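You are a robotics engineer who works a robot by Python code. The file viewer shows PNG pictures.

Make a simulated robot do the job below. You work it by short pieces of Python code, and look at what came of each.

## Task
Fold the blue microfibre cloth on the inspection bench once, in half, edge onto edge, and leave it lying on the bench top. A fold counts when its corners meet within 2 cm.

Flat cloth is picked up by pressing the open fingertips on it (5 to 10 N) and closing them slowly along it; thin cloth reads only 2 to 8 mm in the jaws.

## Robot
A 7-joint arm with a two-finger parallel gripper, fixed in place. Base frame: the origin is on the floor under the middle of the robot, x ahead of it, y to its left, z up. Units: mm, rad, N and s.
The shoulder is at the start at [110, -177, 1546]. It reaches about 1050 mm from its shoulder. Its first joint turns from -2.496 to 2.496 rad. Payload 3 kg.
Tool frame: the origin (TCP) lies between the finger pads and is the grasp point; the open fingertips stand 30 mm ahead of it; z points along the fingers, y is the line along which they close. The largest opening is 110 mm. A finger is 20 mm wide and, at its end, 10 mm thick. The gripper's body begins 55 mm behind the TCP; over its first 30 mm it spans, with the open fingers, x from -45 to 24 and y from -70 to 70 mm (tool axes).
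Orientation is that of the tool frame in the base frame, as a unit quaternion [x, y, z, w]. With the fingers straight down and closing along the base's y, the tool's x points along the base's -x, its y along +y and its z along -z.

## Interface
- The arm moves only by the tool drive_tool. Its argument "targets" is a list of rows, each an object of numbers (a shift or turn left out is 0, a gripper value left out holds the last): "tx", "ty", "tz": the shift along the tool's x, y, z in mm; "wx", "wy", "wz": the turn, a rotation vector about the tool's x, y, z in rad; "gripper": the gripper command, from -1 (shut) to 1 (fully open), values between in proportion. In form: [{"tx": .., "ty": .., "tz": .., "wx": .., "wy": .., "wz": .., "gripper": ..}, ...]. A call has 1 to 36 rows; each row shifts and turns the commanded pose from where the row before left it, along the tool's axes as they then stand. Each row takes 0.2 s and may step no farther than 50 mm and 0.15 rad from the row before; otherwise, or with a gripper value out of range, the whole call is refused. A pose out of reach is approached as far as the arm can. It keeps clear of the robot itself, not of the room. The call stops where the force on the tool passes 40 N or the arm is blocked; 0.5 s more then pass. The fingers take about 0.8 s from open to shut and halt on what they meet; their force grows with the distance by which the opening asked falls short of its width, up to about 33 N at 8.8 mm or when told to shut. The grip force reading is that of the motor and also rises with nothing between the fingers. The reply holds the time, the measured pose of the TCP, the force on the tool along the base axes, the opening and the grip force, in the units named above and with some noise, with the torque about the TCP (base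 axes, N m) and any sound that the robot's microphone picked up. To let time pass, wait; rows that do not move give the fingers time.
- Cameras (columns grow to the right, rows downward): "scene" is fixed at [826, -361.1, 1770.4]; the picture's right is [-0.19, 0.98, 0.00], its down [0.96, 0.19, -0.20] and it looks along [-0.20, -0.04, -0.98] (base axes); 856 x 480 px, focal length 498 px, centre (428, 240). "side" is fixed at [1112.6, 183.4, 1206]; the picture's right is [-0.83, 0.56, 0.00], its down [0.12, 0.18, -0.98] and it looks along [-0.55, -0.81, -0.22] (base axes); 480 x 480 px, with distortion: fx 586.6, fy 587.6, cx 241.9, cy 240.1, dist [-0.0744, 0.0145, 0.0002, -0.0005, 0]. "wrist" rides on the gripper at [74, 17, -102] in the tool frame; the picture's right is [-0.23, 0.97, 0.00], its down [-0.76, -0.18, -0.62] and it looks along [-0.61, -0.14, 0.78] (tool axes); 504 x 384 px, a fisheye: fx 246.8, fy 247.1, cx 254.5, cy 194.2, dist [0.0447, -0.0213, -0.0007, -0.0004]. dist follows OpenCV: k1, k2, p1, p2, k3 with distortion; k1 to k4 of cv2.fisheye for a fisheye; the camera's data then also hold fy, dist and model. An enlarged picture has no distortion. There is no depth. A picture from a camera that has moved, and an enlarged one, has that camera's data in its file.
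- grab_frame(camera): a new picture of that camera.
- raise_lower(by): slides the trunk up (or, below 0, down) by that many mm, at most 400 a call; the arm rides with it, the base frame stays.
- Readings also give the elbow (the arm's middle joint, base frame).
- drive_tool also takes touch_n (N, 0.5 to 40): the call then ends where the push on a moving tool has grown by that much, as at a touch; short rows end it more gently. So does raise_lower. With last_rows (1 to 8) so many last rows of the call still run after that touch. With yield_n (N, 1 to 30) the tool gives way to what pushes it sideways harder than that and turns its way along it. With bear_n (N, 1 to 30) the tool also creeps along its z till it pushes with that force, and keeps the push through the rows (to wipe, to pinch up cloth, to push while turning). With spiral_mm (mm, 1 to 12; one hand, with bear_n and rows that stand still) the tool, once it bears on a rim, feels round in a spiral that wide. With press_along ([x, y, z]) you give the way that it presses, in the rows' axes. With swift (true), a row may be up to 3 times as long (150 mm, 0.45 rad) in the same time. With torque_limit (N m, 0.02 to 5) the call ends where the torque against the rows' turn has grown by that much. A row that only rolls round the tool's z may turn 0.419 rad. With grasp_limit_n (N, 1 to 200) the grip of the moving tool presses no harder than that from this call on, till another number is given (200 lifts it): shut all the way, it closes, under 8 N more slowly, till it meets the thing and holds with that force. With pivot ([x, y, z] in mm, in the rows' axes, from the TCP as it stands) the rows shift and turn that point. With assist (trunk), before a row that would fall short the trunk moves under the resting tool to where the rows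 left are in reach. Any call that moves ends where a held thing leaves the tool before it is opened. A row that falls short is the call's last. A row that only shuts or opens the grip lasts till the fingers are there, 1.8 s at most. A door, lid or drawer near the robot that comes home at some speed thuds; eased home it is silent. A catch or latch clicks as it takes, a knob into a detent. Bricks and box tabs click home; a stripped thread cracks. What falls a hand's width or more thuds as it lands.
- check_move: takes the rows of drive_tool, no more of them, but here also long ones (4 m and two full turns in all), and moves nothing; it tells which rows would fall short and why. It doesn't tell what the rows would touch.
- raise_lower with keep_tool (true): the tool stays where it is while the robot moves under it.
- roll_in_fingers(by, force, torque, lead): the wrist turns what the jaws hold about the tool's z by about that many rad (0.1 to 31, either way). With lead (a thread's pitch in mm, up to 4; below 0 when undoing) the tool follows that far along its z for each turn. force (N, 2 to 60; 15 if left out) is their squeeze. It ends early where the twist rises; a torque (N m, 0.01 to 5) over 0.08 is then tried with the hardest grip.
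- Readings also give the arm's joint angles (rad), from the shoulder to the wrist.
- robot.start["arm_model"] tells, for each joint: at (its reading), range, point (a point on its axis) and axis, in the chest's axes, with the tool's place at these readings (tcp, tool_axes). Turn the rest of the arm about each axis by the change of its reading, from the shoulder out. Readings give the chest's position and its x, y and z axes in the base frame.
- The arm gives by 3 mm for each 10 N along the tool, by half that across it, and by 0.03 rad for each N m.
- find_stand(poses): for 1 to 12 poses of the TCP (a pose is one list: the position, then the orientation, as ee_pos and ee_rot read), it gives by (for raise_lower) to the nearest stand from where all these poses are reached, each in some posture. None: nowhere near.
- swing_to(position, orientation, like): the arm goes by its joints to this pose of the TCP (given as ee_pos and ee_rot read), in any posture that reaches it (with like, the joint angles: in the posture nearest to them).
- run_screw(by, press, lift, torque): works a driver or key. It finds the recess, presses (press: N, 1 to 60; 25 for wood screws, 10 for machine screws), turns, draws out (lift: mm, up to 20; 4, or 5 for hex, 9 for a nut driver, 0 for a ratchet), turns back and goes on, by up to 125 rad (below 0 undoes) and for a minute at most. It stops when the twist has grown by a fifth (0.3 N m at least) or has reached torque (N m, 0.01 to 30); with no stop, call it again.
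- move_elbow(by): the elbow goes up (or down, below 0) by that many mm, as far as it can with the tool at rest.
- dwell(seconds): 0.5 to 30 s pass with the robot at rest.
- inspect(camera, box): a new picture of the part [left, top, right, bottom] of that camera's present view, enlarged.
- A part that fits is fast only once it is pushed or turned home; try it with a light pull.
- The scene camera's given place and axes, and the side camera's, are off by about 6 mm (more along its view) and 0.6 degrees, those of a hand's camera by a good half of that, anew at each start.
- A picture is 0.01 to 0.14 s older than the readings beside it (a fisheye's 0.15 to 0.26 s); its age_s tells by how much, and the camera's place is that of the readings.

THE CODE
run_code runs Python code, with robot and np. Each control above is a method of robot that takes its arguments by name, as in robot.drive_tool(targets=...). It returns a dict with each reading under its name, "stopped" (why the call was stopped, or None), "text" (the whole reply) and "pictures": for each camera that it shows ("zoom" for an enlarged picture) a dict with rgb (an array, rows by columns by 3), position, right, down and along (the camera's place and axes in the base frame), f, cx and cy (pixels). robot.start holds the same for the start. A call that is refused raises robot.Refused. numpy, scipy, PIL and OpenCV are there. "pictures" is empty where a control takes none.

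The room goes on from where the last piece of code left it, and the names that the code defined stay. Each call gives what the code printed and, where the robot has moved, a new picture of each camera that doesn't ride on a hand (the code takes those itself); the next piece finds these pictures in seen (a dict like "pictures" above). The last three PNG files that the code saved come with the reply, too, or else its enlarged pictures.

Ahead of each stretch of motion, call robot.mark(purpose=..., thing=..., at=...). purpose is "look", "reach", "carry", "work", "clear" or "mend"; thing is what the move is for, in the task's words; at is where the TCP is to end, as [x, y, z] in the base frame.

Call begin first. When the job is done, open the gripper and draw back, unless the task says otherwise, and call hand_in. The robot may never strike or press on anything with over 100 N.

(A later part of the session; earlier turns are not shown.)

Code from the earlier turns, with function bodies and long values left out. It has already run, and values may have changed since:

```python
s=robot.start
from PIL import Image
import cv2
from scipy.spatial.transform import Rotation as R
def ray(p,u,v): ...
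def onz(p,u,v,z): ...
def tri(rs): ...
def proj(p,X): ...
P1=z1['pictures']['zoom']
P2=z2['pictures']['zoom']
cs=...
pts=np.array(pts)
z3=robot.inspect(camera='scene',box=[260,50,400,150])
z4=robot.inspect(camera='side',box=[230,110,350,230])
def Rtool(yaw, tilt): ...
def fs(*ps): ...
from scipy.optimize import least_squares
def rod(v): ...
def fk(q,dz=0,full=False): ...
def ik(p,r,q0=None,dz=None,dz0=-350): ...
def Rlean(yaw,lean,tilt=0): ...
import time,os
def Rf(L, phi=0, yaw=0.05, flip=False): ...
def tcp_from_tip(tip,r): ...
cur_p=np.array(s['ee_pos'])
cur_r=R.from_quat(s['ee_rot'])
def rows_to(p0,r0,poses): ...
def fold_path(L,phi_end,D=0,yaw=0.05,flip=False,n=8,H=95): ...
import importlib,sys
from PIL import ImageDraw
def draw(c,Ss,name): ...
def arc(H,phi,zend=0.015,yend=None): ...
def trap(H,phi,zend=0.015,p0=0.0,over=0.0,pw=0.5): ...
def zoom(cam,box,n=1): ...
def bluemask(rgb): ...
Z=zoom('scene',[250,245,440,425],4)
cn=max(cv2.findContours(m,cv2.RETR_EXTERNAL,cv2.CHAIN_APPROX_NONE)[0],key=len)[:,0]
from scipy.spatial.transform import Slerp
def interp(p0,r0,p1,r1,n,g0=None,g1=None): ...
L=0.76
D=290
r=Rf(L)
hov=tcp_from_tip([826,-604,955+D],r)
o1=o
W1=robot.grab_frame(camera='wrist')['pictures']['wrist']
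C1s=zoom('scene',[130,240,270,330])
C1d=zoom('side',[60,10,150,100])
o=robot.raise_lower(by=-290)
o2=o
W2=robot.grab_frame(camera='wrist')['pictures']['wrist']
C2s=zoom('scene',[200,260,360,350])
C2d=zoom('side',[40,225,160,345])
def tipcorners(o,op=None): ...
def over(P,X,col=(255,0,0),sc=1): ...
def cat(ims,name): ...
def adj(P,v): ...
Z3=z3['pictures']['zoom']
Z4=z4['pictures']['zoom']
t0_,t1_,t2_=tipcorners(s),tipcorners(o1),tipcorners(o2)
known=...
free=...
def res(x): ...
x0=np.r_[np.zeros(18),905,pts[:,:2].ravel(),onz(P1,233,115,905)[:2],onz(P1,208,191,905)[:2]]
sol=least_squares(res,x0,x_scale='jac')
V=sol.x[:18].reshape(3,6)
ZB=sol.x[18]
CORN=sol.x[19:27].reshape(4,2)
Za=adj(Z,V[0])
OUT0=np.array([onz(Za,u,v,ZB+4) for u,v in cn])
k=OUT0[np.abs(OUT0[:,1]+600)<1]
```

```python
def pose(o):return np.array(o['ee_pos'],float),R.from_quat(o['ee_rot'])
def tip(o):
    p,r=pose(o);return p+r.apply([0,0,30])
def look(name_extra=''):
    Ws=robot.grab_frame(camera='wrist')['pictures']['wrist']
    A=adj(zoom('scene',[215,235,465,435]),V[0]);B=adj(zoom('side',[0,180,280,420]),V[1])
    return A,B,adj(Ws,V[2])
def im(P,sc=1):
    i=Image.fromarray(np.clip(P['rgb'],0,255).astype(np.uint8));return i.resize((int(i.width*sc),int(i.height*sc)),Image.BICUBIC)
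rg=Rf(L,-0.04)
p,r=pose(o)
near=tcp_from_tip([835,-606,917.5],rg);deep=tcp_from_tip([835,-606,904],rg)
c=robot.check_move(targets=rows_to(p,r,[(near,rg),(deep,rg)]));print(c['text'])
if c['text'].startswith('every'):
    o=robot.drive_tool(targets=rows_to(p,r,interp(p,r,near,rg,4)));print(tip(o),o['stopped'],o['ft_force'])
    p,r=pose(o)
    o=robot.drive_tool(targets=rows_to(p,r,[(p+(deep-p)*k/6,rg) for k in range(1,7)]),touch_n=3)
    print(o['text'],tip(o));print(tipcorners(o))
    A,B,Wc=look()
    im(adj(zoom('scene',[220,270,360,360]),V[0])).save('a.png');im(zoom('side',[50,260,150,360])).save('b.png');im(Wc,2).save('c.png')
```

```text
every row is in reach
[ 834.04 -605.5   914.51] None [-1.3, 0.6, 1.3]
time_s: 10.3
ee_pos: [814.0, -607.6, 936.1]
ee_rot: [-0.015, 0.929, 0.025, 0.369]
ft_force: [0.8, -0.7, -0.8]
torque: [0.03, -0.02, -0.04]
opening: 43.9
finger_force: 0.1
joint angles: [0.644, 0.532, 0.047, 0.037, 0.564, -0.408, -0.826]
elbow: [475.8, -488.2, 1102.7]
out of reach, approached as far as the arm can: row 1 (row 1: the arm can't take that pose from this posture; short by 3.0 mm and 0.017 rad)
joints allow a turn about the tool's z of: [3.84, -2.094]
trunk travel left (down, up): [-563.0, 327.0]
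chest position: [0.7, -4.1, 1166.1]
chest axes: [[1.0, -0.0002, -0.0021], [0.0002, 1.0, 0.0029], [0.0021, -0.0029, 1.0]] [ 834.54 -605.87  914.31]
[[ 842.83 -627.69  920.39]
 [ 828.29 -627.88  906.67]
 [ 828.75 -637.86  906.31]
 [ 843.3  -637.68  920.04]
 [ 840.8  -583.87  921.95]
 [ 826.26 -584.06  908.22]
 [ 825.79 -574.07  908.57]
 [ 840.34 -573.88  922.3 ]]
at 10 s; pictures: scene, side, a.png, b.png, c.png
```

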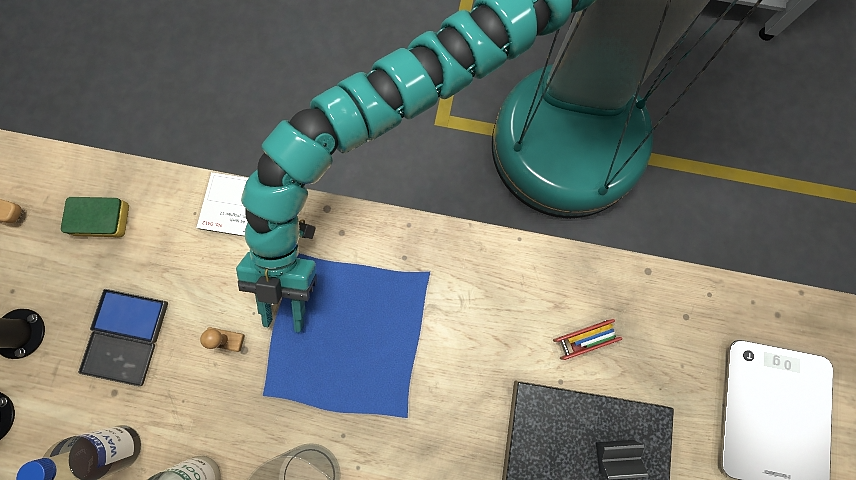

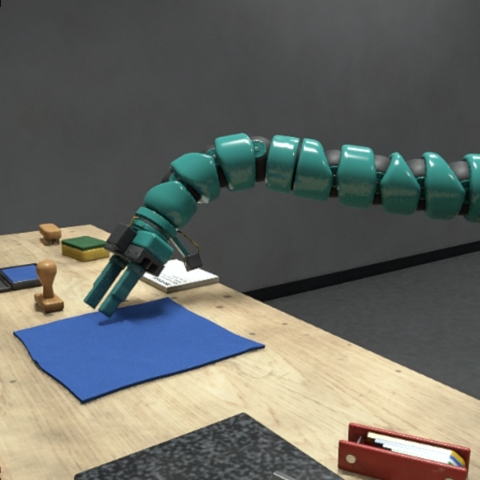

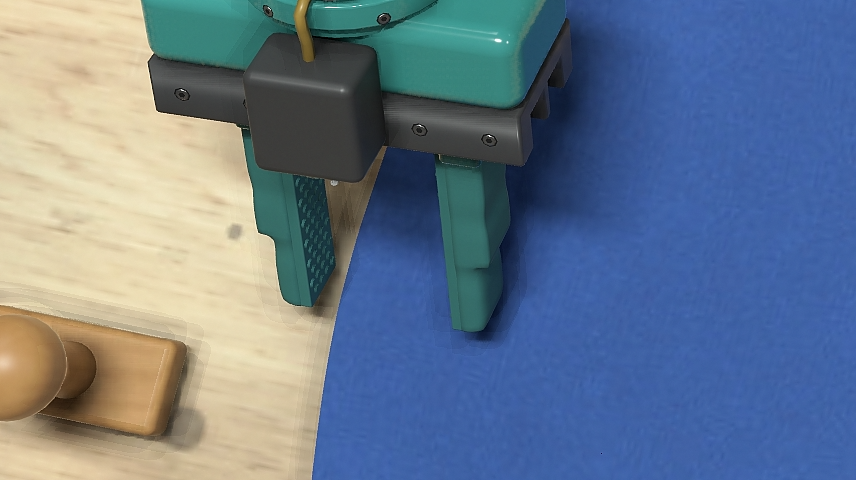

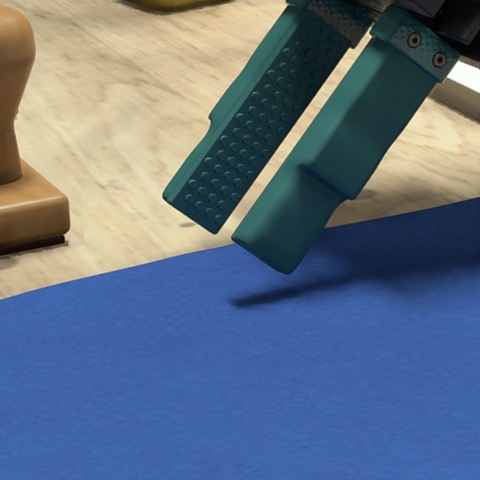

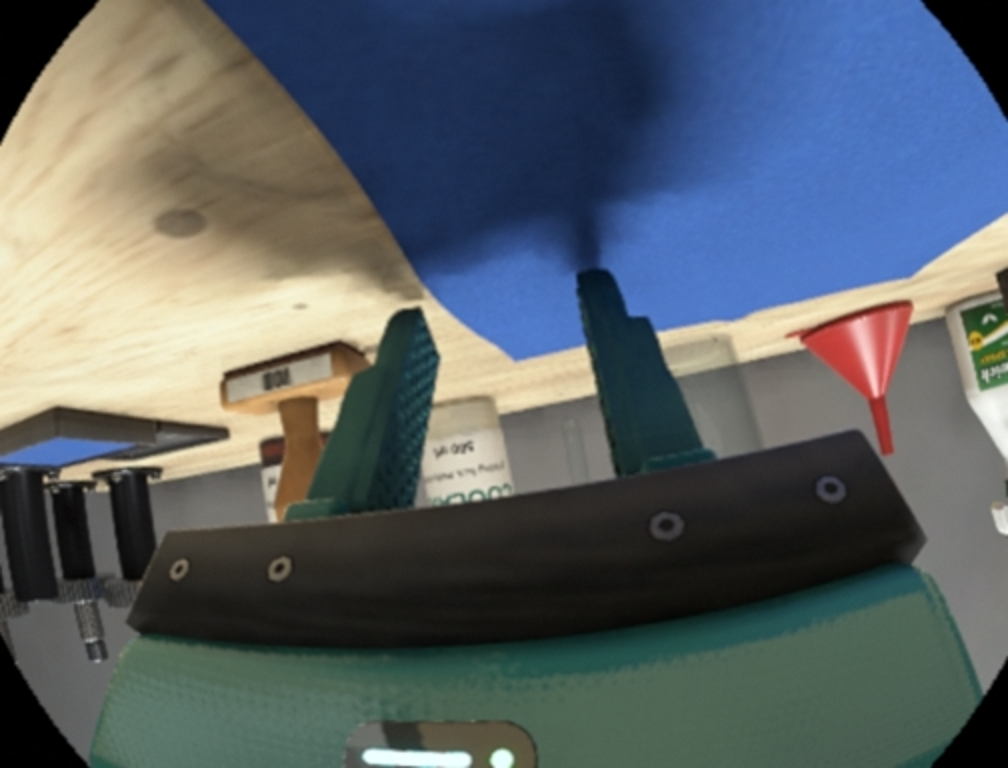

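```python
p,r=pose(o)
for L_ in (0.76,0.79,0.82,0.85):
  for zz in (906,898,885):
    r2=Rf(L_,-0.04);d=tcp_from_tip([834,-606,zz],r2)
    print(L_,zz,robot.check_move(targets=rows_to(p,r,interp(p,r,d,r2,4)))['text'][:130])
```

```text
0.76 906 every row is in reach
0.76 898 every row is in reach
0.76 885 every row is in reach
0.79 906 every row is in reach
0.79 898 every row is in reach
0.79 885 every row is in reach
0.82 906 every row is in reach
0.82 898 every row is in reach
0.82 885 every row is in reach
0.85 906 every row is in reach
0.85 898 every row is in reach
0.85 885 every row is in reach
at 10 s; pictures: scene, side
```

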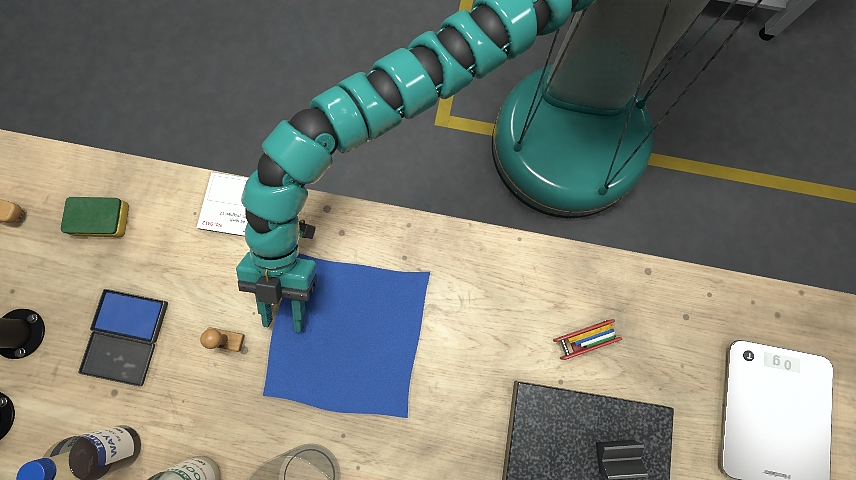

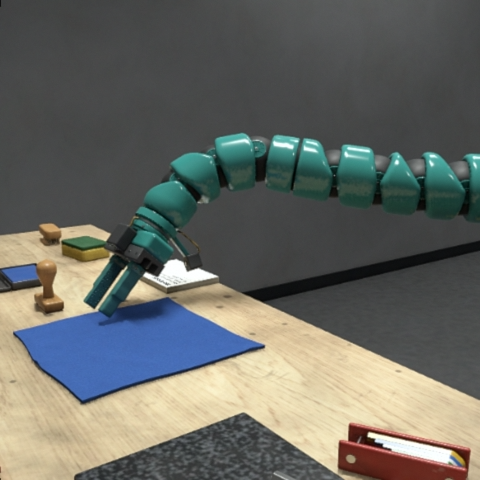

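```python
L=0.81;rg=Rf(L,-0.04)
p,r=pose(o);t_=tip(o)
ps=[]
for k,(f,dz) in enumerate(((0.5,-1),(1,-2.5),(1,-4.5),(1,-6.5),(1,-8.5),(1,-10.5),(1,-12.5))):
    rr=Slerp([0,1],R.concatenate([r,rg]))(f);ps.append((tcp_from_tip([834.5,-606,t_[2]+dz],rr),rr))
o=robot.drive_tool(targets=rows_to(p,r,ps),touch_n=3)
print(o['text'],tip(o));print(tipcorners(o))
def closeups():
    A,B,Wc=look()
    im(adj(zoom('scene',[220,270,360,360]),V[0])).save('a.png');im(zoom('side',[50,260,150,360])).save('b.png');im(Wc,2).save('c.png')
closeups()
```

```text
time_s: 12.2
ee_pos: [811.5, -607.4, 928.7]
ee_rot: [-0.014, 0.919, 0.032, 0.393]
ft_force: [-0.2, 0.5, 1.9]
torque: [0.07, -0.01, 0.04]
opening: 44.0
finger_force: 0.2
joint angles: [0.648, 0.496, 0.056, 0.082, 0.618, -0.422, -0.806]
elbow: [469.0, -489.7, 1072.1]
joints allow a turn about the tool's z of: [4.014, -2.094]
trunk travel left (down, up): [-559.0, 331.0]
chest position: [0.5, -3.8, 1166.1]
chest axes: [[1.0, 0.0001, -0.0018], [0.0, 1.0, 0.0027], [0.0018, -0.0027, 1.0]]
stopped in row 7: the force on the tool changed by as much as was asked; the commanded pose now lies on the row's line, as far along as the tool got [ 833.14 -605.31  908.03]
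[[ 841.17 -627.25  914.21]
 [ 827.35 -627.26  899.74]
 [ 827.86 -637.23  899.27]
 [ 841.67 -637.22  913.73]
 [ 838.93 -583.35  916.31]
 [ 825.11 -583.37  901.85]
 [ 824.6  -573.39  902.33]
 [ 838.42 -573.38  916.79]]
at 12 s; pictures: scene, side, a.png, b.png, c.png
```

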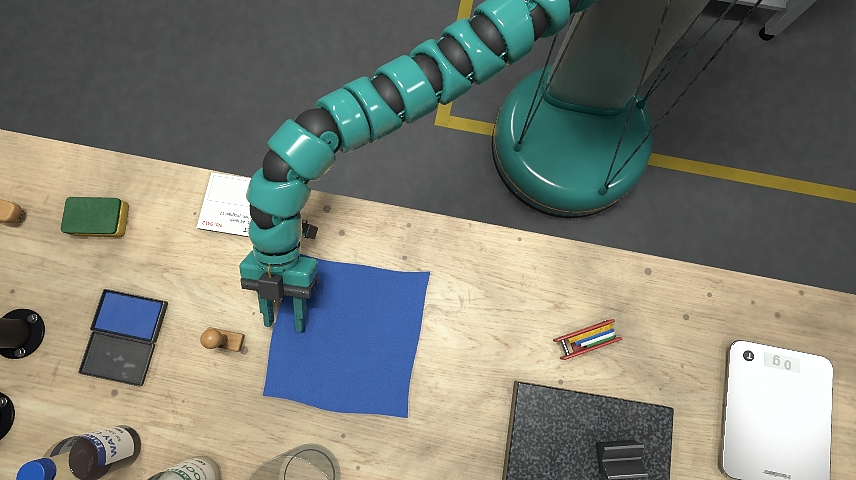

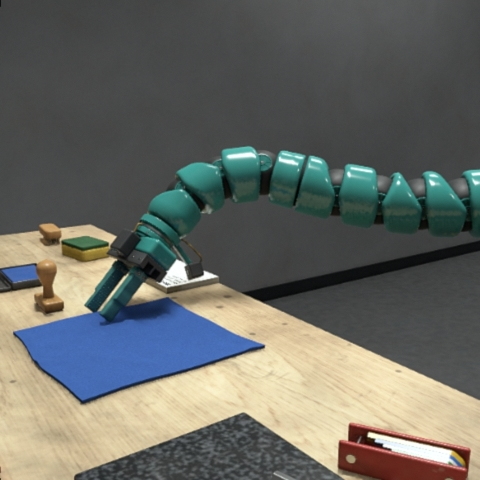

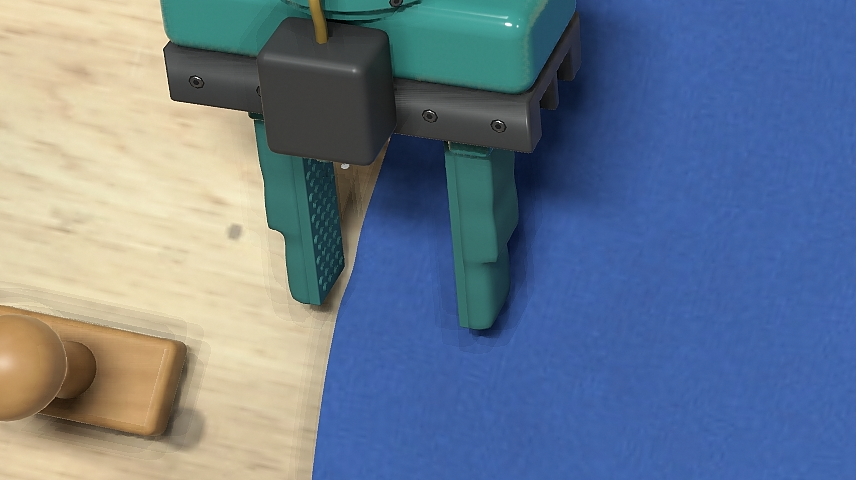

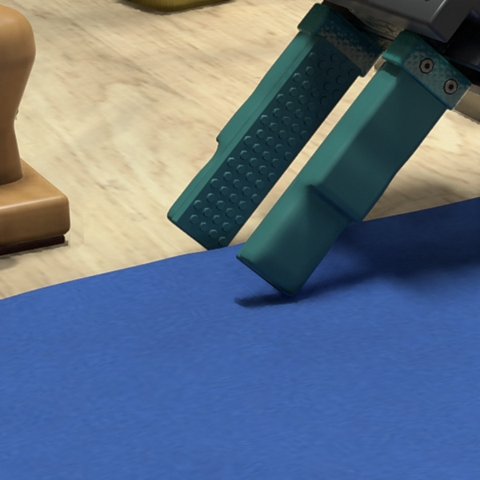

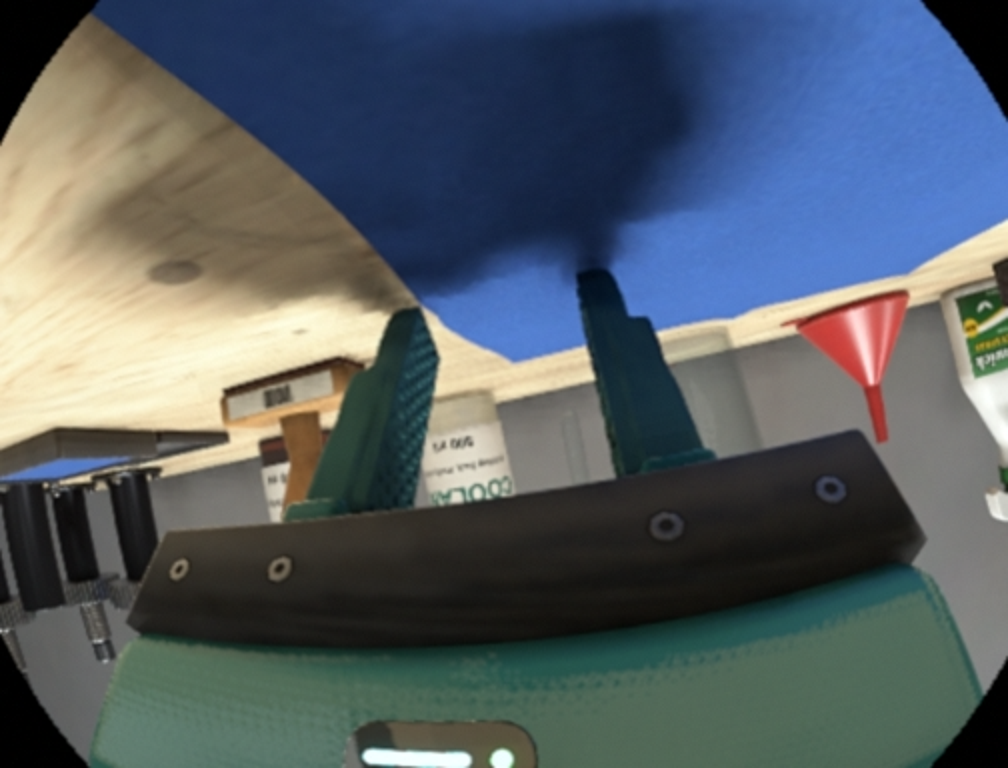

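```python
p,r=pose(o)
EY=np.array([-np.sin(0.05),np.cos(0.05),0]);EX=np.array([np.cos(0.05),np.sin(0.05),0])
robot.mark(purpose='reach',thing='blue microfibre cloth',at=[float(v) for v in p+EY*18])
dn=r.inv().apply([0,0,-1.]);sh=r.inv().apply(EY)
rows=[dict(gripper=-0.2) for _ in range(3)]
for k in range(1,12):
    d=sh*(1.8 if k<=10 else 0)
    rows.append(dict(tx=float(d[0]),ty=float(d[1]),tz=float(d[2]),gripper=float(max(-1,(44-4*k)/55-1))))
rows+=[dict(gripper=-1)]*2
o=robot.drive_tool(targets=rows,bear_n=7,press_along=[float(v) for v in dn])
print(o['text'],tip(o));print(tipcorners(o));o_grasp=o
closeups()
```

```text
time_s: 16.0
ee_pos: [810.0, -589.7, 930.2]
ee_rot: [-0.013, 0.917, 0.03, 0.397]
ft_force: [-0.8, -2.7, 7.2]
mean force: [-0.31, -2.04, 7.11]
torque: [0.02, -0.07, 0.0]
opening: 4.5
finger_force: 32.8
joint angles: [0.62, 0.456, 0.066, 0.143, 0.613, -0.452, -0.719]
elbow: [466.3, -475.3, 1050.2]
joints allow a turn about the tool's z of: [4.189, -2.269]
trunk travel left (down, up): [-559.0, 331.0]
chest position: [1.3, -2.7, 1166.1]
chest axes: [[1.0, 0.0, -0.0013], [0.0, 1.0, 0.0025], [0.0013, -0.0025, 1.0]] [ 831.83 -587.74  909.71]
[[ 838.78 -589.98  916.91]
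 [ 825.09 -589.98  902.32]
 [ 825.57 -599.96  901.87]
 [ 839.26 -599.96  916.46]
 [ 838.56 -585.49  917.11]
 [ 824.88 -585.49  902.52]
 [ 824.4  -575.52  902.97]
 [ 838.09 -575.51  917.55]]
at 16 s; pictures: scene, side, a.png, b.png, c.png
```

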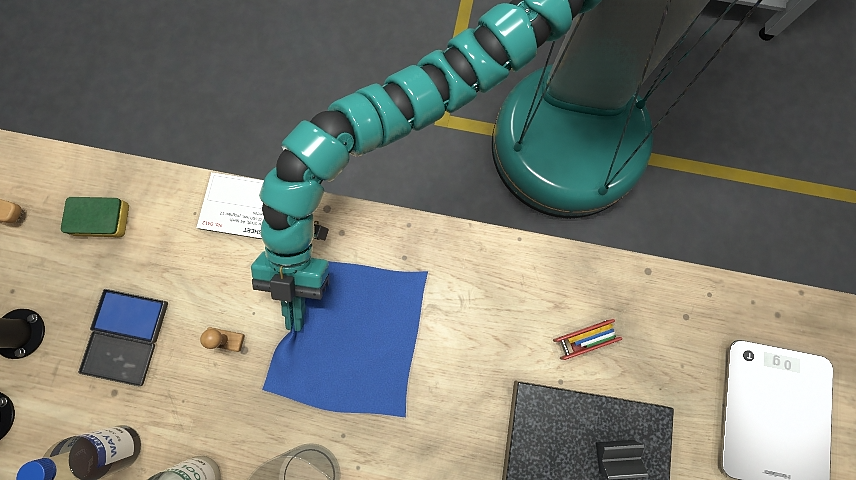

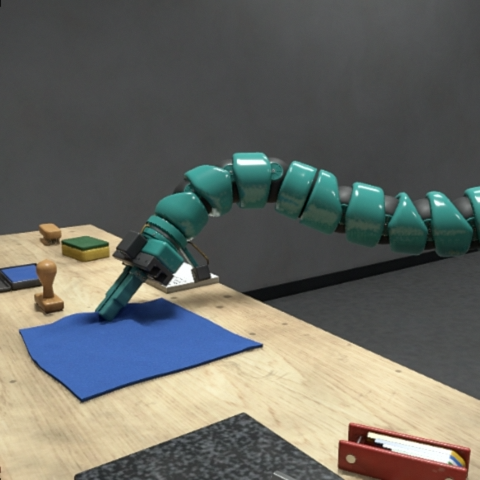

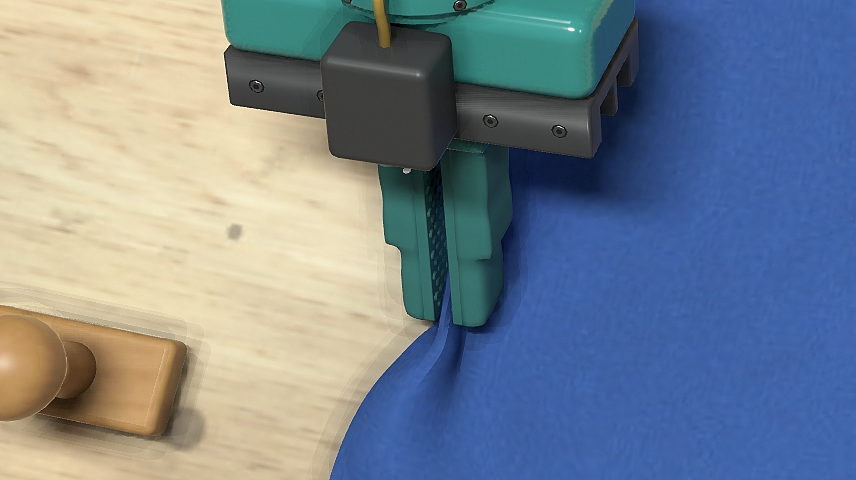

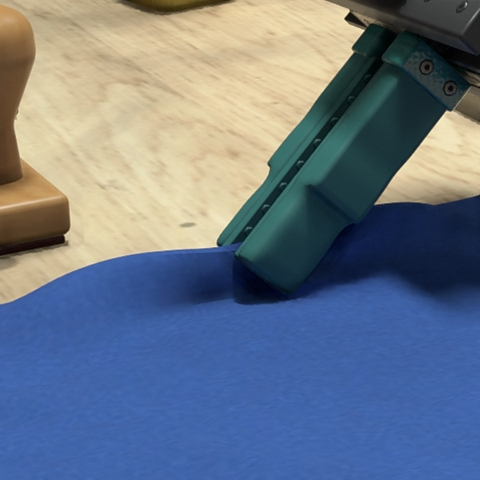

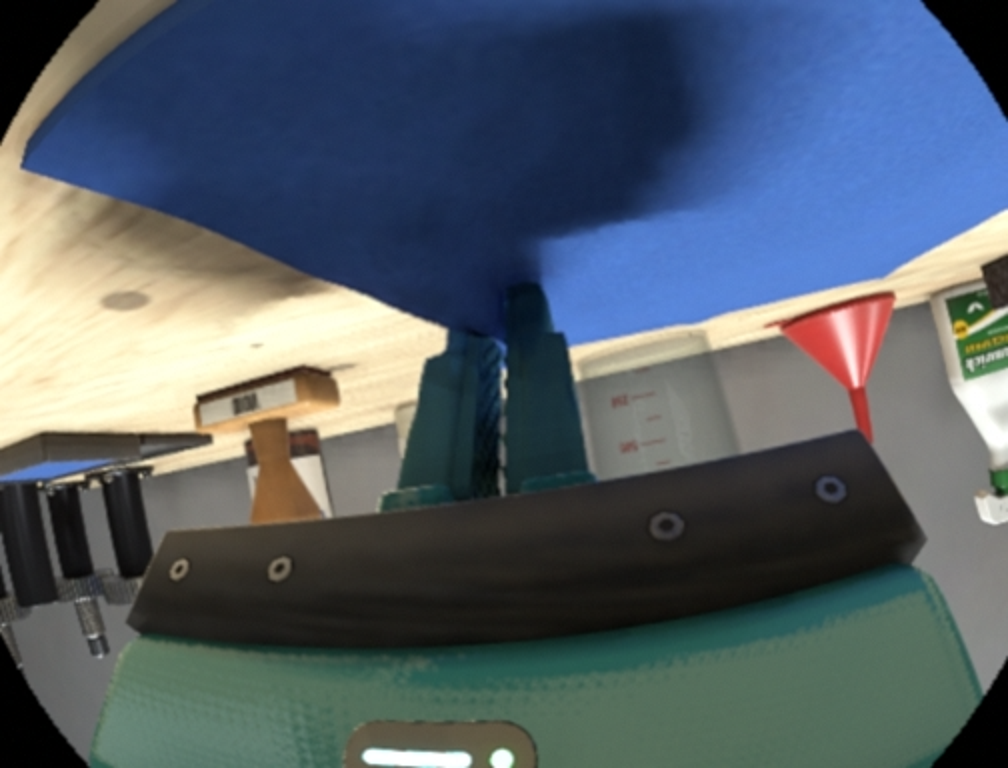

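```python
A,B,Wc=look();G_A,G_B,G_W=A,B,Wc
over(A,np.c_[OUT0[::12]]).save('a.png');over(B,OUT0[::12],sc=2).save('b.png')
cat([im(zoom('scene',[265,305,315,365])),im(zoom('side',[125,280,205,360]))],'c.png')
```

```text
at 16 s; pictures: a.png, b.png, c.png
```

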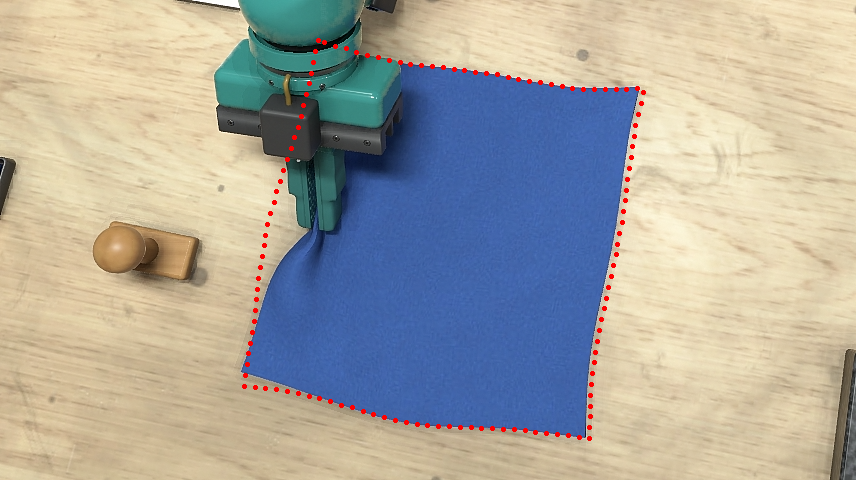

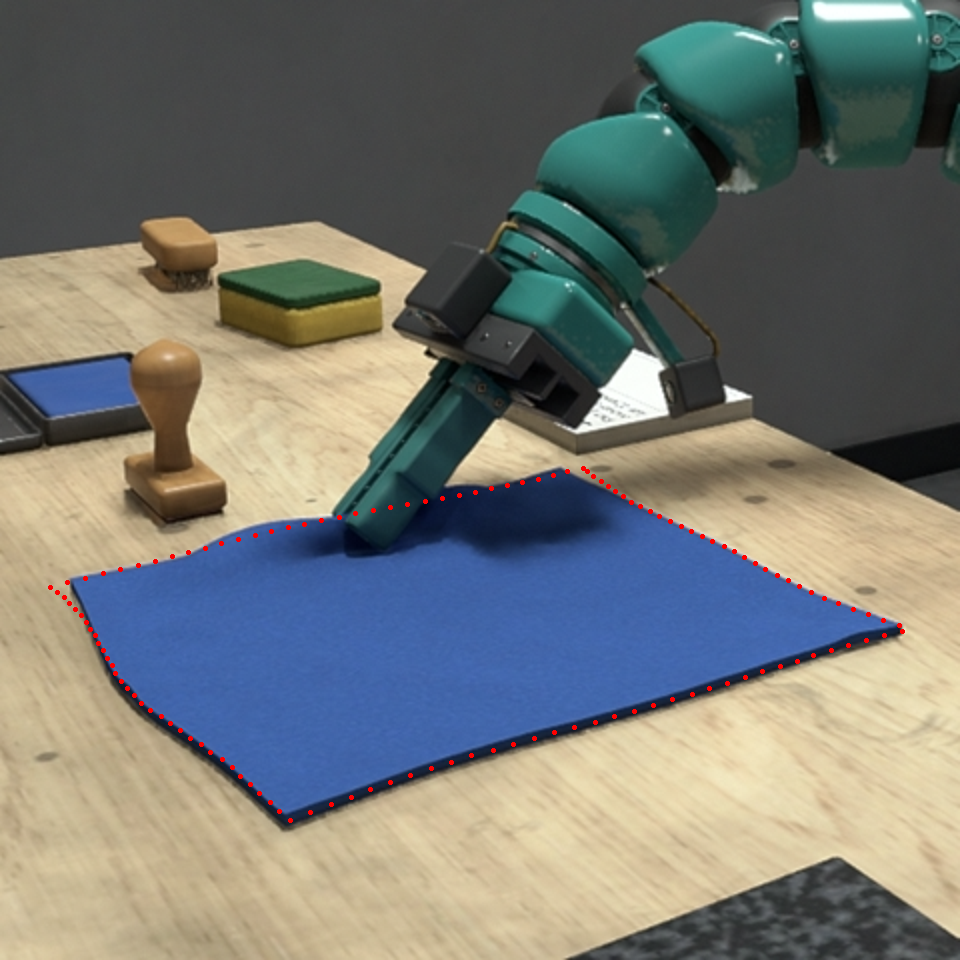

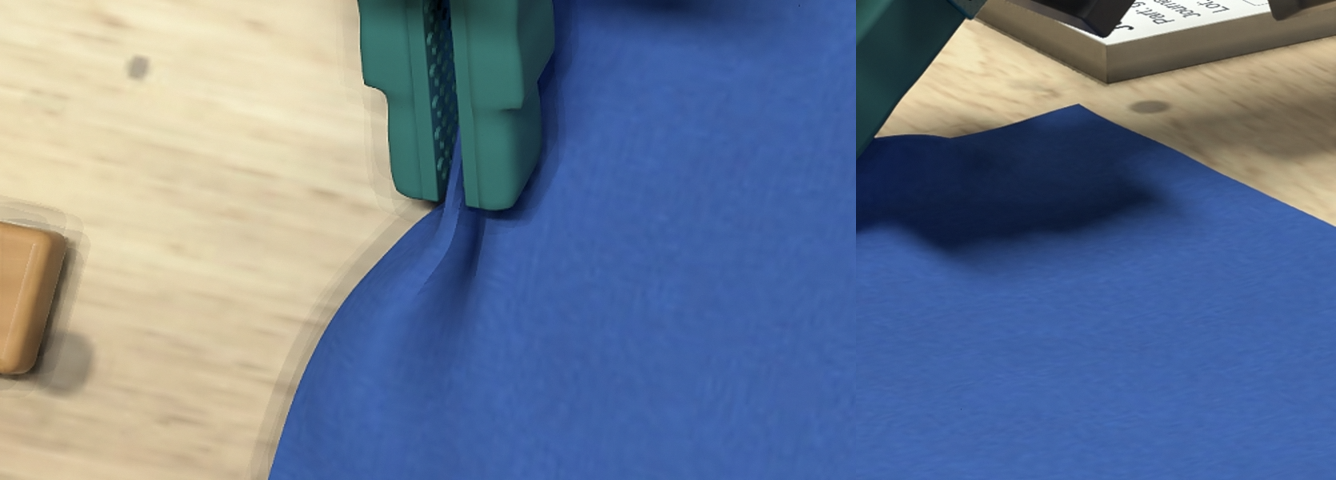

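```python
src='''
import numpy as np, scipy.sparse as sp
from scipy.spatial import cKDTree
class Cloth:
    def __init__(s,n=15,W=0.245,Leg=0.014,mu=0.5,mu2=0.5,ks=1000.,th=0.004,tw=1.0,selfc=True,damp=4.):
        s.n=n;s.W=W;h=W/(n-1);s.h=h;s.mu=mu;s.mu2=mu2;s.th=th;s.selfc=selfc;s.damp=damp
        I,J=np.meshgrid(range(n),range(n),indexing='ij');s.I=I.ravel();s.J=J.ravel()
        s.x=np.stack([(s.I-(n-1)/2)*h,s.J*h,0*s.I],1).astype(float);s.x0=s.x.copy();s.v=np.zeros_like(s.x)
        id=lambda i,j:i*n+j;N=n*n
        T=[];E=[];k=[]
        for i in range(n):
            for j in range(n):
                if i<n-1:E.append((id(i,j),id(i+1,j)));k.append(4e5)
                if j<n-1:E.append((id(i,j),id(i,j+1)));k.append(4e5)
                if i<n-1 and j<n-1:
                    E+=[(id(i,j),id(i+1,j+1)),(id(i+1,j),id(i,j+1))];k+=[ks,ks]
                    if (i+j)%2==0:T+=[(id(i,j),id(i+1,j),id(i+1,j+1)),(id(i,j),id(i+1,j+1),id(i,j+1))]
                    else:T+=[(id(i,j),id(i+1,j),id(i,j+1)),(id(i+1,j),id(i+1,j+1),id(i,j+1))]
        s.T=np.array(T);ed=np.array(E);m=len(ed);s.k=np.array(k);s.cd=np.where(s.k>3e5,150,0.003*s.k+3)
        s.D=sp.csr_matrix((np.r_[np.ones(m),-np.ones(m)],(np.r_[range(m),range(m)],np.r_[ed[:,0],ed[:,1]])),shape=(m,N));s.DT=s.D.T.tocsr()
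        s.l0=np.linalg.norm(s.D@s.x,axis=1)
        B=Leg**3*9.81/h**4
        d1=np.diff(np.eye(n),1,0);d2=np.diff(np.eye(n),2,0);e=np.eye(n)
        Q=np.kron(d2.T@d2,e)+np.kron(e,d2.T@d2)+2*tw*np.kron(d1.T@d1,d1.T@d1)
        s.Q=sp.csr_matrix(B*Q);s.dt=6e-4;s.it=0;s.pp=np.zeros(0,int);s.sg={}
        s.c0=s.x0[s.T].mean(1)
    def broad(s):
        c=s.x[s.T].mean(1)
        M=cKDTree(s.x).sparse_distance_matrix(cKDTree(c),0.75*s.h+0.005,output_type='ndarray')
        p,t=M['i'],M['j'];ok=np.abs(s.x0[p]-s.c0[t]).max(1)>1.4*s.h;p,t=p[ok],t[ok]
        s.pp=p;s.tt=s.T[t]
        if len(p):
            d,w,nn=s.narrow();ok=(w>-0.45).all(1)&(np.abs(d)<0.013)
            s.pp=p=p[ok];t=t[ok];s.tt=s.T[t];d=d[ok];ins=((w[ok]>-0.05).all(1))
            keys=(p*10000+t).tolist();sg=[s.sg.get(k,x) if i else x for k,x,i in zip(keys,np.sign(d).tolist(),ins.tolist())]
            s.sg={k:x for k,x,i in zip(keys,sg,ins.tolist()) if i};s.sgn=np.array(sg)
    def narrow(s):
        a=s.x[s.tt[:,0]];e1=s.x[s.tt[:,1]]-a;e2=s.x[s.tt[:,2]]-a;q=s.x[s.pp]-a
        nn=e1[:,[1,2,0]]*e2[:,[2,0,1]]-e1[:,[2,0,1]]*e2[:,[1,2,0]];dot=lambda u,v:np.einsum('ij,ij->i',u,v)
        A2=dot(nn,nn)+1e-18;nn=nn/np.sqrt(A2)[:,None]
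        a11,a12,a22,b1,b2=dot(e1,e1),dot(e1,e2),dot(e2,e2),dot(q,e1),dot(q,e2)
        u=(a22*b1-a12*b2)/A2;v=(a11*b2-a12*b1)/A2
        return dot(q,nn),np.stack([1-u-v,u,v],1),nn
    def step(s,idx=None,pos=None):
        dt=s.dt;d=s.D@s.x;l=np.sqrt(np.einsum('ij,ij->i',d,d));u=d/l[:,None]
        dv=np.einsum('ij,ij->i',s.D@s.v,u)
        f=-(s.DT@(u*(s.k*(l-s.l0)+s.cd*dv)[:,None]))-s.Q@(s.x+0.004*s.v)-s.damp*s.v
        f[:,2]-=9.81
        if s.selfc:
            if s.it%15==0:s.broad()
            s.it+=1
            if len(s.pp):
                dd,w,nn=s.narrow();pen=s.th-dd*s.sgn;a=np.nonzero((w.min(1)>-0.04)&(pen>0)&(pen<2*s.th))[0]
                if len(a):
                    p=s.pp[a];t=s.tt[a];w=w[a];nn=nn[a]*s.sgn[a,None]
                    vr=s.v[p]-np.einsum('ij,ijk->ik',w,s.v[t]);vn=np.einsum('ij,ij->i',vr,nn);vt=vr-vn[:,None]*nn
                    fn=np.maximum(2.5e4*pen[a]-60*vn,0);sv=np.sqrt(np.einsum('ij,ij->i',vt,vt))+1e-9
                    F=fn[:,None]*nn-vt*np.minimum(s.mu2*fn/sv,350.)[:,None]
                    np.add.at(f,p,F);np.add.at(f,t.ravel(),-(w[:,:,None]*F[:,None,:]).reshape(-1,3))
        v=s.v+dt*f
        jn=np.maximum(-s.x[:,2]/dt-v[:,2],0);v[:,2]+=jn
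        vt=np.hypot(v[:,0],v[:,1])+1e-12
        v[:,:2]*=np.maximum(0,1-s.mu*jn/vt)[:,None]
        if idx is not None:v[idx]=(pos-s.x[idx])/dt
        s.v=v;s.x=s.x+dt*v
    def setup(s):
        n=s.n;m=(n-1)//2;cols=[m,m+1] if n%2==0 else [m]
        s.idx=np.array([i*n+j for i in cols for j in range(3)]);s.xs=s.x0[s.idx,0];s.jj=s.J[s.idx]-1
    def grip(s,w,y,z,phi,x=0):
        hh=np.sqrt(s.h**2-w*w);ly=s.jj*w;lz=np.where(s.jj==0,hh,0)
        return np.stack([s.xs+x,y+ly*np.cos(phi)+lz*np.sin(phi),z-ly*np.sin(phi)+lz*np.cos(phi)],1)
    def pinch(s):
        s.setup();N=int(0.8/s.dt);sc=s.selfc;s.selfc=False
        for k in range(N):
            a=(k+1)/N;w=s.h*(1-a)+0.0015*a;s.step(s.idx,s.grip(w,2*s.h-w,0,0))
        s.g=np.array([2*s.h-w,0,0.]);s.hold(0.2);s.selfc=sc
    def hold(s,T):
        P=s.grip(0.0015,*s.g)
        for k in range(int(T/s.dt)):s.step(s.idx,P)
    def go(s,g,T):
        N=max(1,int(T/s.dt));g=np.array(g,float);g0=s.g.copy()
        for k in range(N):s.step(s.idx,s.grip(0.0015,*(g0+(g-g0)*(k+1)/N)))
        s.g=g
    def free(s,T):
        for k in range(int(T/s.dt)):s.step()
    def err(s):
        n=s.n;X=s.x.reshape(n,n,3);return np.array([X[i,0]-X[i,-1] for i in (0,n//2,n-1)])*1000
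'''
open('cloth2.py','w').write(src)
import cloth2;importlib.reload(cloth2)
ORG=np.array([828,-623.5,903.5])
def tobase(X):return ORG+1000*(X[:,0:1]*EX+X[:,1:2]*EY+X[:,2:3]*np.array([0,0,1.]))
t0=time.time()
for Leg in (0.01,0.016,0.024):
  for ks in (30,300,3000,20000):
    c=cloth2.Cloth(Leg=Leg,ks=ks);c.pinch();X=(c.x-c.x0).reshape(15,15,3)*1000
    print(Leg,ks,'corner',X[14,0].round(0),'edge y',X[7:,0,1].round(0),'z',X[7:,0,2].round(0),'z1',X[7:,1,2].round(0))
print(time.time()-t0)
m=bluemask(G_A['rgb']);cn1=max(cv2.findContours(m,cv2.RETR_EXTERNAL,cv2.CHAIN_APPROX_NONE)[0],key=len)[:,0]
O1=np.array([onz(G_A,u,v,907) for u,v in cn1])
for x in range(845,945,12):
    k=O1[np.abs(O1[:,0]-x)<1];k0=OUT0[np.abs(OUT0[:,0]-x-6)<1]
    if len(k):print(x-828,(k[:,1].min()-k0[:,1].min()).round(1))
```

```text
0.01 30 corner [-11.   2.   0.] edge y [32. 18.  7.  2.  2.  2.  2.  2.] z [0. 0. 0. 0. 0. 0. 0. 0.] z1 [17. 15.  9.  2.  0.  0.  0.  0.]
0.01 300 corner [-11.   2.   0.] edge y [32. 19.  8.  2.  2.  2.  2.  2.] z [0. 0. 0. 0. 0. 0. 0. 0.] z1 [17. 15. 10.  3.  0.  0.  0.  0.]
0.01 3000 corner [-8.  1.  0.] edge y [32. 21. 12.  5.  1.  1.  1.  1.] z [0. 0. 0. 0. 0. 0. 0. 0.] z1 [17. 16. 12.  8.  2.  0.  0.  0.]
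0.01 20000 corner [-5. -0.  0.] edge y [32. 23. 16. 10.  6.  2.  0. -0.] z [0. 0. 0. 0. 0. 0. 0. 0.] z1 [17. 16. 15. 12.  9.  5.  0.  0.]
0.016 30 corner [-11.   2.   0.] edge y [32. 18.  7.  2.  2.  2.  2.  2.] z [0. 0. 0. 0. 0. 0. 0. 0.] z1 [17. 15.  8.  2.  0.  0.  0.  0.]
0.016 300 corner [-11.   2.   0.] edge y [32. 19.  7.  2.  2.  2.  2.  2.] z [0. 0. 0. 0. 0. 0. 0. 0.] z1 [17. 15.  9.  3.  0.  0.  0.  0.]
0.016 3000 corner [-8.  1.  0.] edge y [32. 20. 10.  4.  1.  1.  1.  1.] z [0. 0. 0. 0. 0. 0. 0. 0.] z1 [17. 16. 12.  6.  1.  0.  0.  0.]
0.016 20000 corner [-5. -1.  0.] edge y [32. 22. 14.  8.  4.  1.  0. -1.] z [0. 0. 0. 0. 0. 0. 0. 0.] z1 [17. 16. 14. 11.  7.  2.  0.  0.]
0.024 30 corner [-11.   2.   0.] edge y [32. 18.  7.  2.  2.  2.  2.  2.] z [0. 0. 0. 0. 0. 0. 0. 0.] z1 [17. 15.  8.  3.  0.  0.  0.  0.]
0.024 300 corner [-11.   2.   0.] edge y [32. 18.  7.  2.  2.  2.  2.  2.] z [0. 0. 0. 0. 0. 0. 0. 0.] z1 [17. 15.  8.  3.  0.  0.  0.  0.]
0.024 3000 corner [-9.  1.  0.] edge y [32. 19.  9.  3.  1.  1.  1.  1.] z [0. 0. 0. 0. 0. 0. 0. 0.] z1 [17. 15. 11.  5.  1.  0.  0.  0.]
0.024 20000 corner [-6. -1.  0.] edge y [32. 21. 12.  5.  2.  1.  0. -1.] z [0. 0. 0. 0. 0. 0. 0. 0.] z1 [17. 16. 13.  9.  4.  1.  0.  0.]
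7.445173501968384
17 25.9
29 17.7
41 11.7
53 7.7
65 5.1
77 2.8
89 1.0
101 -0.6
113 -1.9
at 16 s; pictures: none, as the robot has not moved
```

```python
import copy
def way(H,phi,ye=0.208,zend=None,n=16,pt=0.7):
    zmin=lambda f:0.008+max(0,0.055*np.sin(f)-0.0485*np.cos(f))
    out=[]
    for t in np.linspace(0,1,n+1)[1:]:
        f=phi*min(1,t/pt);y=0.0335+(ye-0.0335)*t
        z=H*np.sqrt(max(1-(2*t-1)**2,0))
        if t>0.2:z=max(z,zmin(f)+0.006)
        out.append((y,z,f))
    return out
def simrun(c0,wp,T=3.0,snap=2):
    c=copy.deepcopy(c0);S_=[c.x.copy()]
    for k,g in enumerate(wp):
        c.go(g,T/len(wp))
        if (k+1)%snap==0:S_.append(c.x.copy())
    c.hold(0.2);e0=c.err();c.free(0.8);S_.append(c.x.copy())
    n=c.n;sl=(c.x-c.x0).reshape(n,n,3)[n//2,-1,1]*1000
    return c,S_,e0,c.err(),sl
t0=time.time()
for j,(Leg,ks) in enumerate(((0.013,6000),(0.02,6000))):
    c0=cloth2.Cloth(Leg=Leg,ks=ks);c0.pinch();Ss=[]
    for H,phi in ((0.02,0.75),(0.045,0.75),(0.07,0.75),(0.095,0.75),(0.045,1.1),(0.08,1.1)):
        c,S_,e0,e,sl=simrun(c0,way(H,phi));Ss.append(S_)
        print(Leg,ks,H,phi,'held',e0[:,:2].round(0).tolist(),'free',e[:,:2].round(0).tolist(),round(sl),round(time.time()-t0))
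    draw(c,Ss,f'sim{j}.png')
```

```text
0.013 6000 0.02 0.75 held [[5.0, -52.0], [-0.0, -42.0], [-5.0, -52.0]] free [[0.0, -44.0], [0.0, -44.0], [-0.0, -44.0]] 4 9
0.013 6000 0.045 0.75 held [[4.0, -44.0], [-0.0, -39.0], [-4.0, -44.0]] free [[0.0, -36.0], [0.0, -35.0], [-0.0, -36.0]] 0 16
0.013 6000 0.07 0.75 held [[48.0, -114.0], [0.0, -38.0], [-48.0, -114.0]] free [[0.0, -70.0], [0.0, -70.0], [-0.0, -70.0]] 0 24
0.013 6000 0.095 0.75 held [[72.0, -129.0], [0.0, -38.0], [-72.0, -129.0]] free [[47.0, -120.0], [1.0, -38.0], [-51.0, -120.0]] 0 30
0.013 6000 0.045 1.1 held [[12.0, -35.0], [0.0, -39.0], [-12.0, -35.0]] free [[4.0, -35.0], [0.0, -36.0], [-4.0, -35.0]] 0 37
0.013 6000 0.08 1.1 held [[56.0, -106.0], [-0.0, -40.0], [-56.0, -106.0]] free [[54.0, -105.0], [0.0, -9.0], [-54.0, -105.0]] 1 45
0.02 6000 0.02 0.75 held [[22.0, -94.0], [-0.0, -44.0], [-22.0, -94.0]] free [[0.0, -81.0], [-0.0, -86.0], [-0.0, -81.0]] 6 57
0.02 6000 0.045 0.75 held [[10.0, -4.0], [-0.0, -39.0], [-10.0, -4.0]] free [[-0.0, -0.0], [0.0, -1.0], [0.0, -0.0]] 2 66
0.02 6000 0.07 0.75 held [[64.0, -130.0], [0.0, -38.0], [-67.0, -129.0]] free [[0.0, -70.0], [0.0, -70.0], [-0.0, -70.0]] 0 75
0.02 6000 0.095 0.75 held [[17.0, -84.0], [-0.0, -38.0], [-16.0, -83.0]] free [[0.0, -70.0], [-0.0, -70.0], [-0.0, -70.0]] 0 85
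0.02 6000 0.045 1.1 held [[17.0, -0.0], [-0.0, -39.0], [-17.0, -0.0]] free [[-0.0, -1.0], [-0.0, -1.0], [0.0, -1.0]] 1 94
0.02 6000 0.08 1.1 held [[18.0, -1.0], [-0.0, -38.0], [-18.0, -1.0]] free [[0.0, -1.0], [-0.0, -1.0], [-0.0, -1.0]] 0 103
at 16 s; pictures: sim0.png, sim1.png
```

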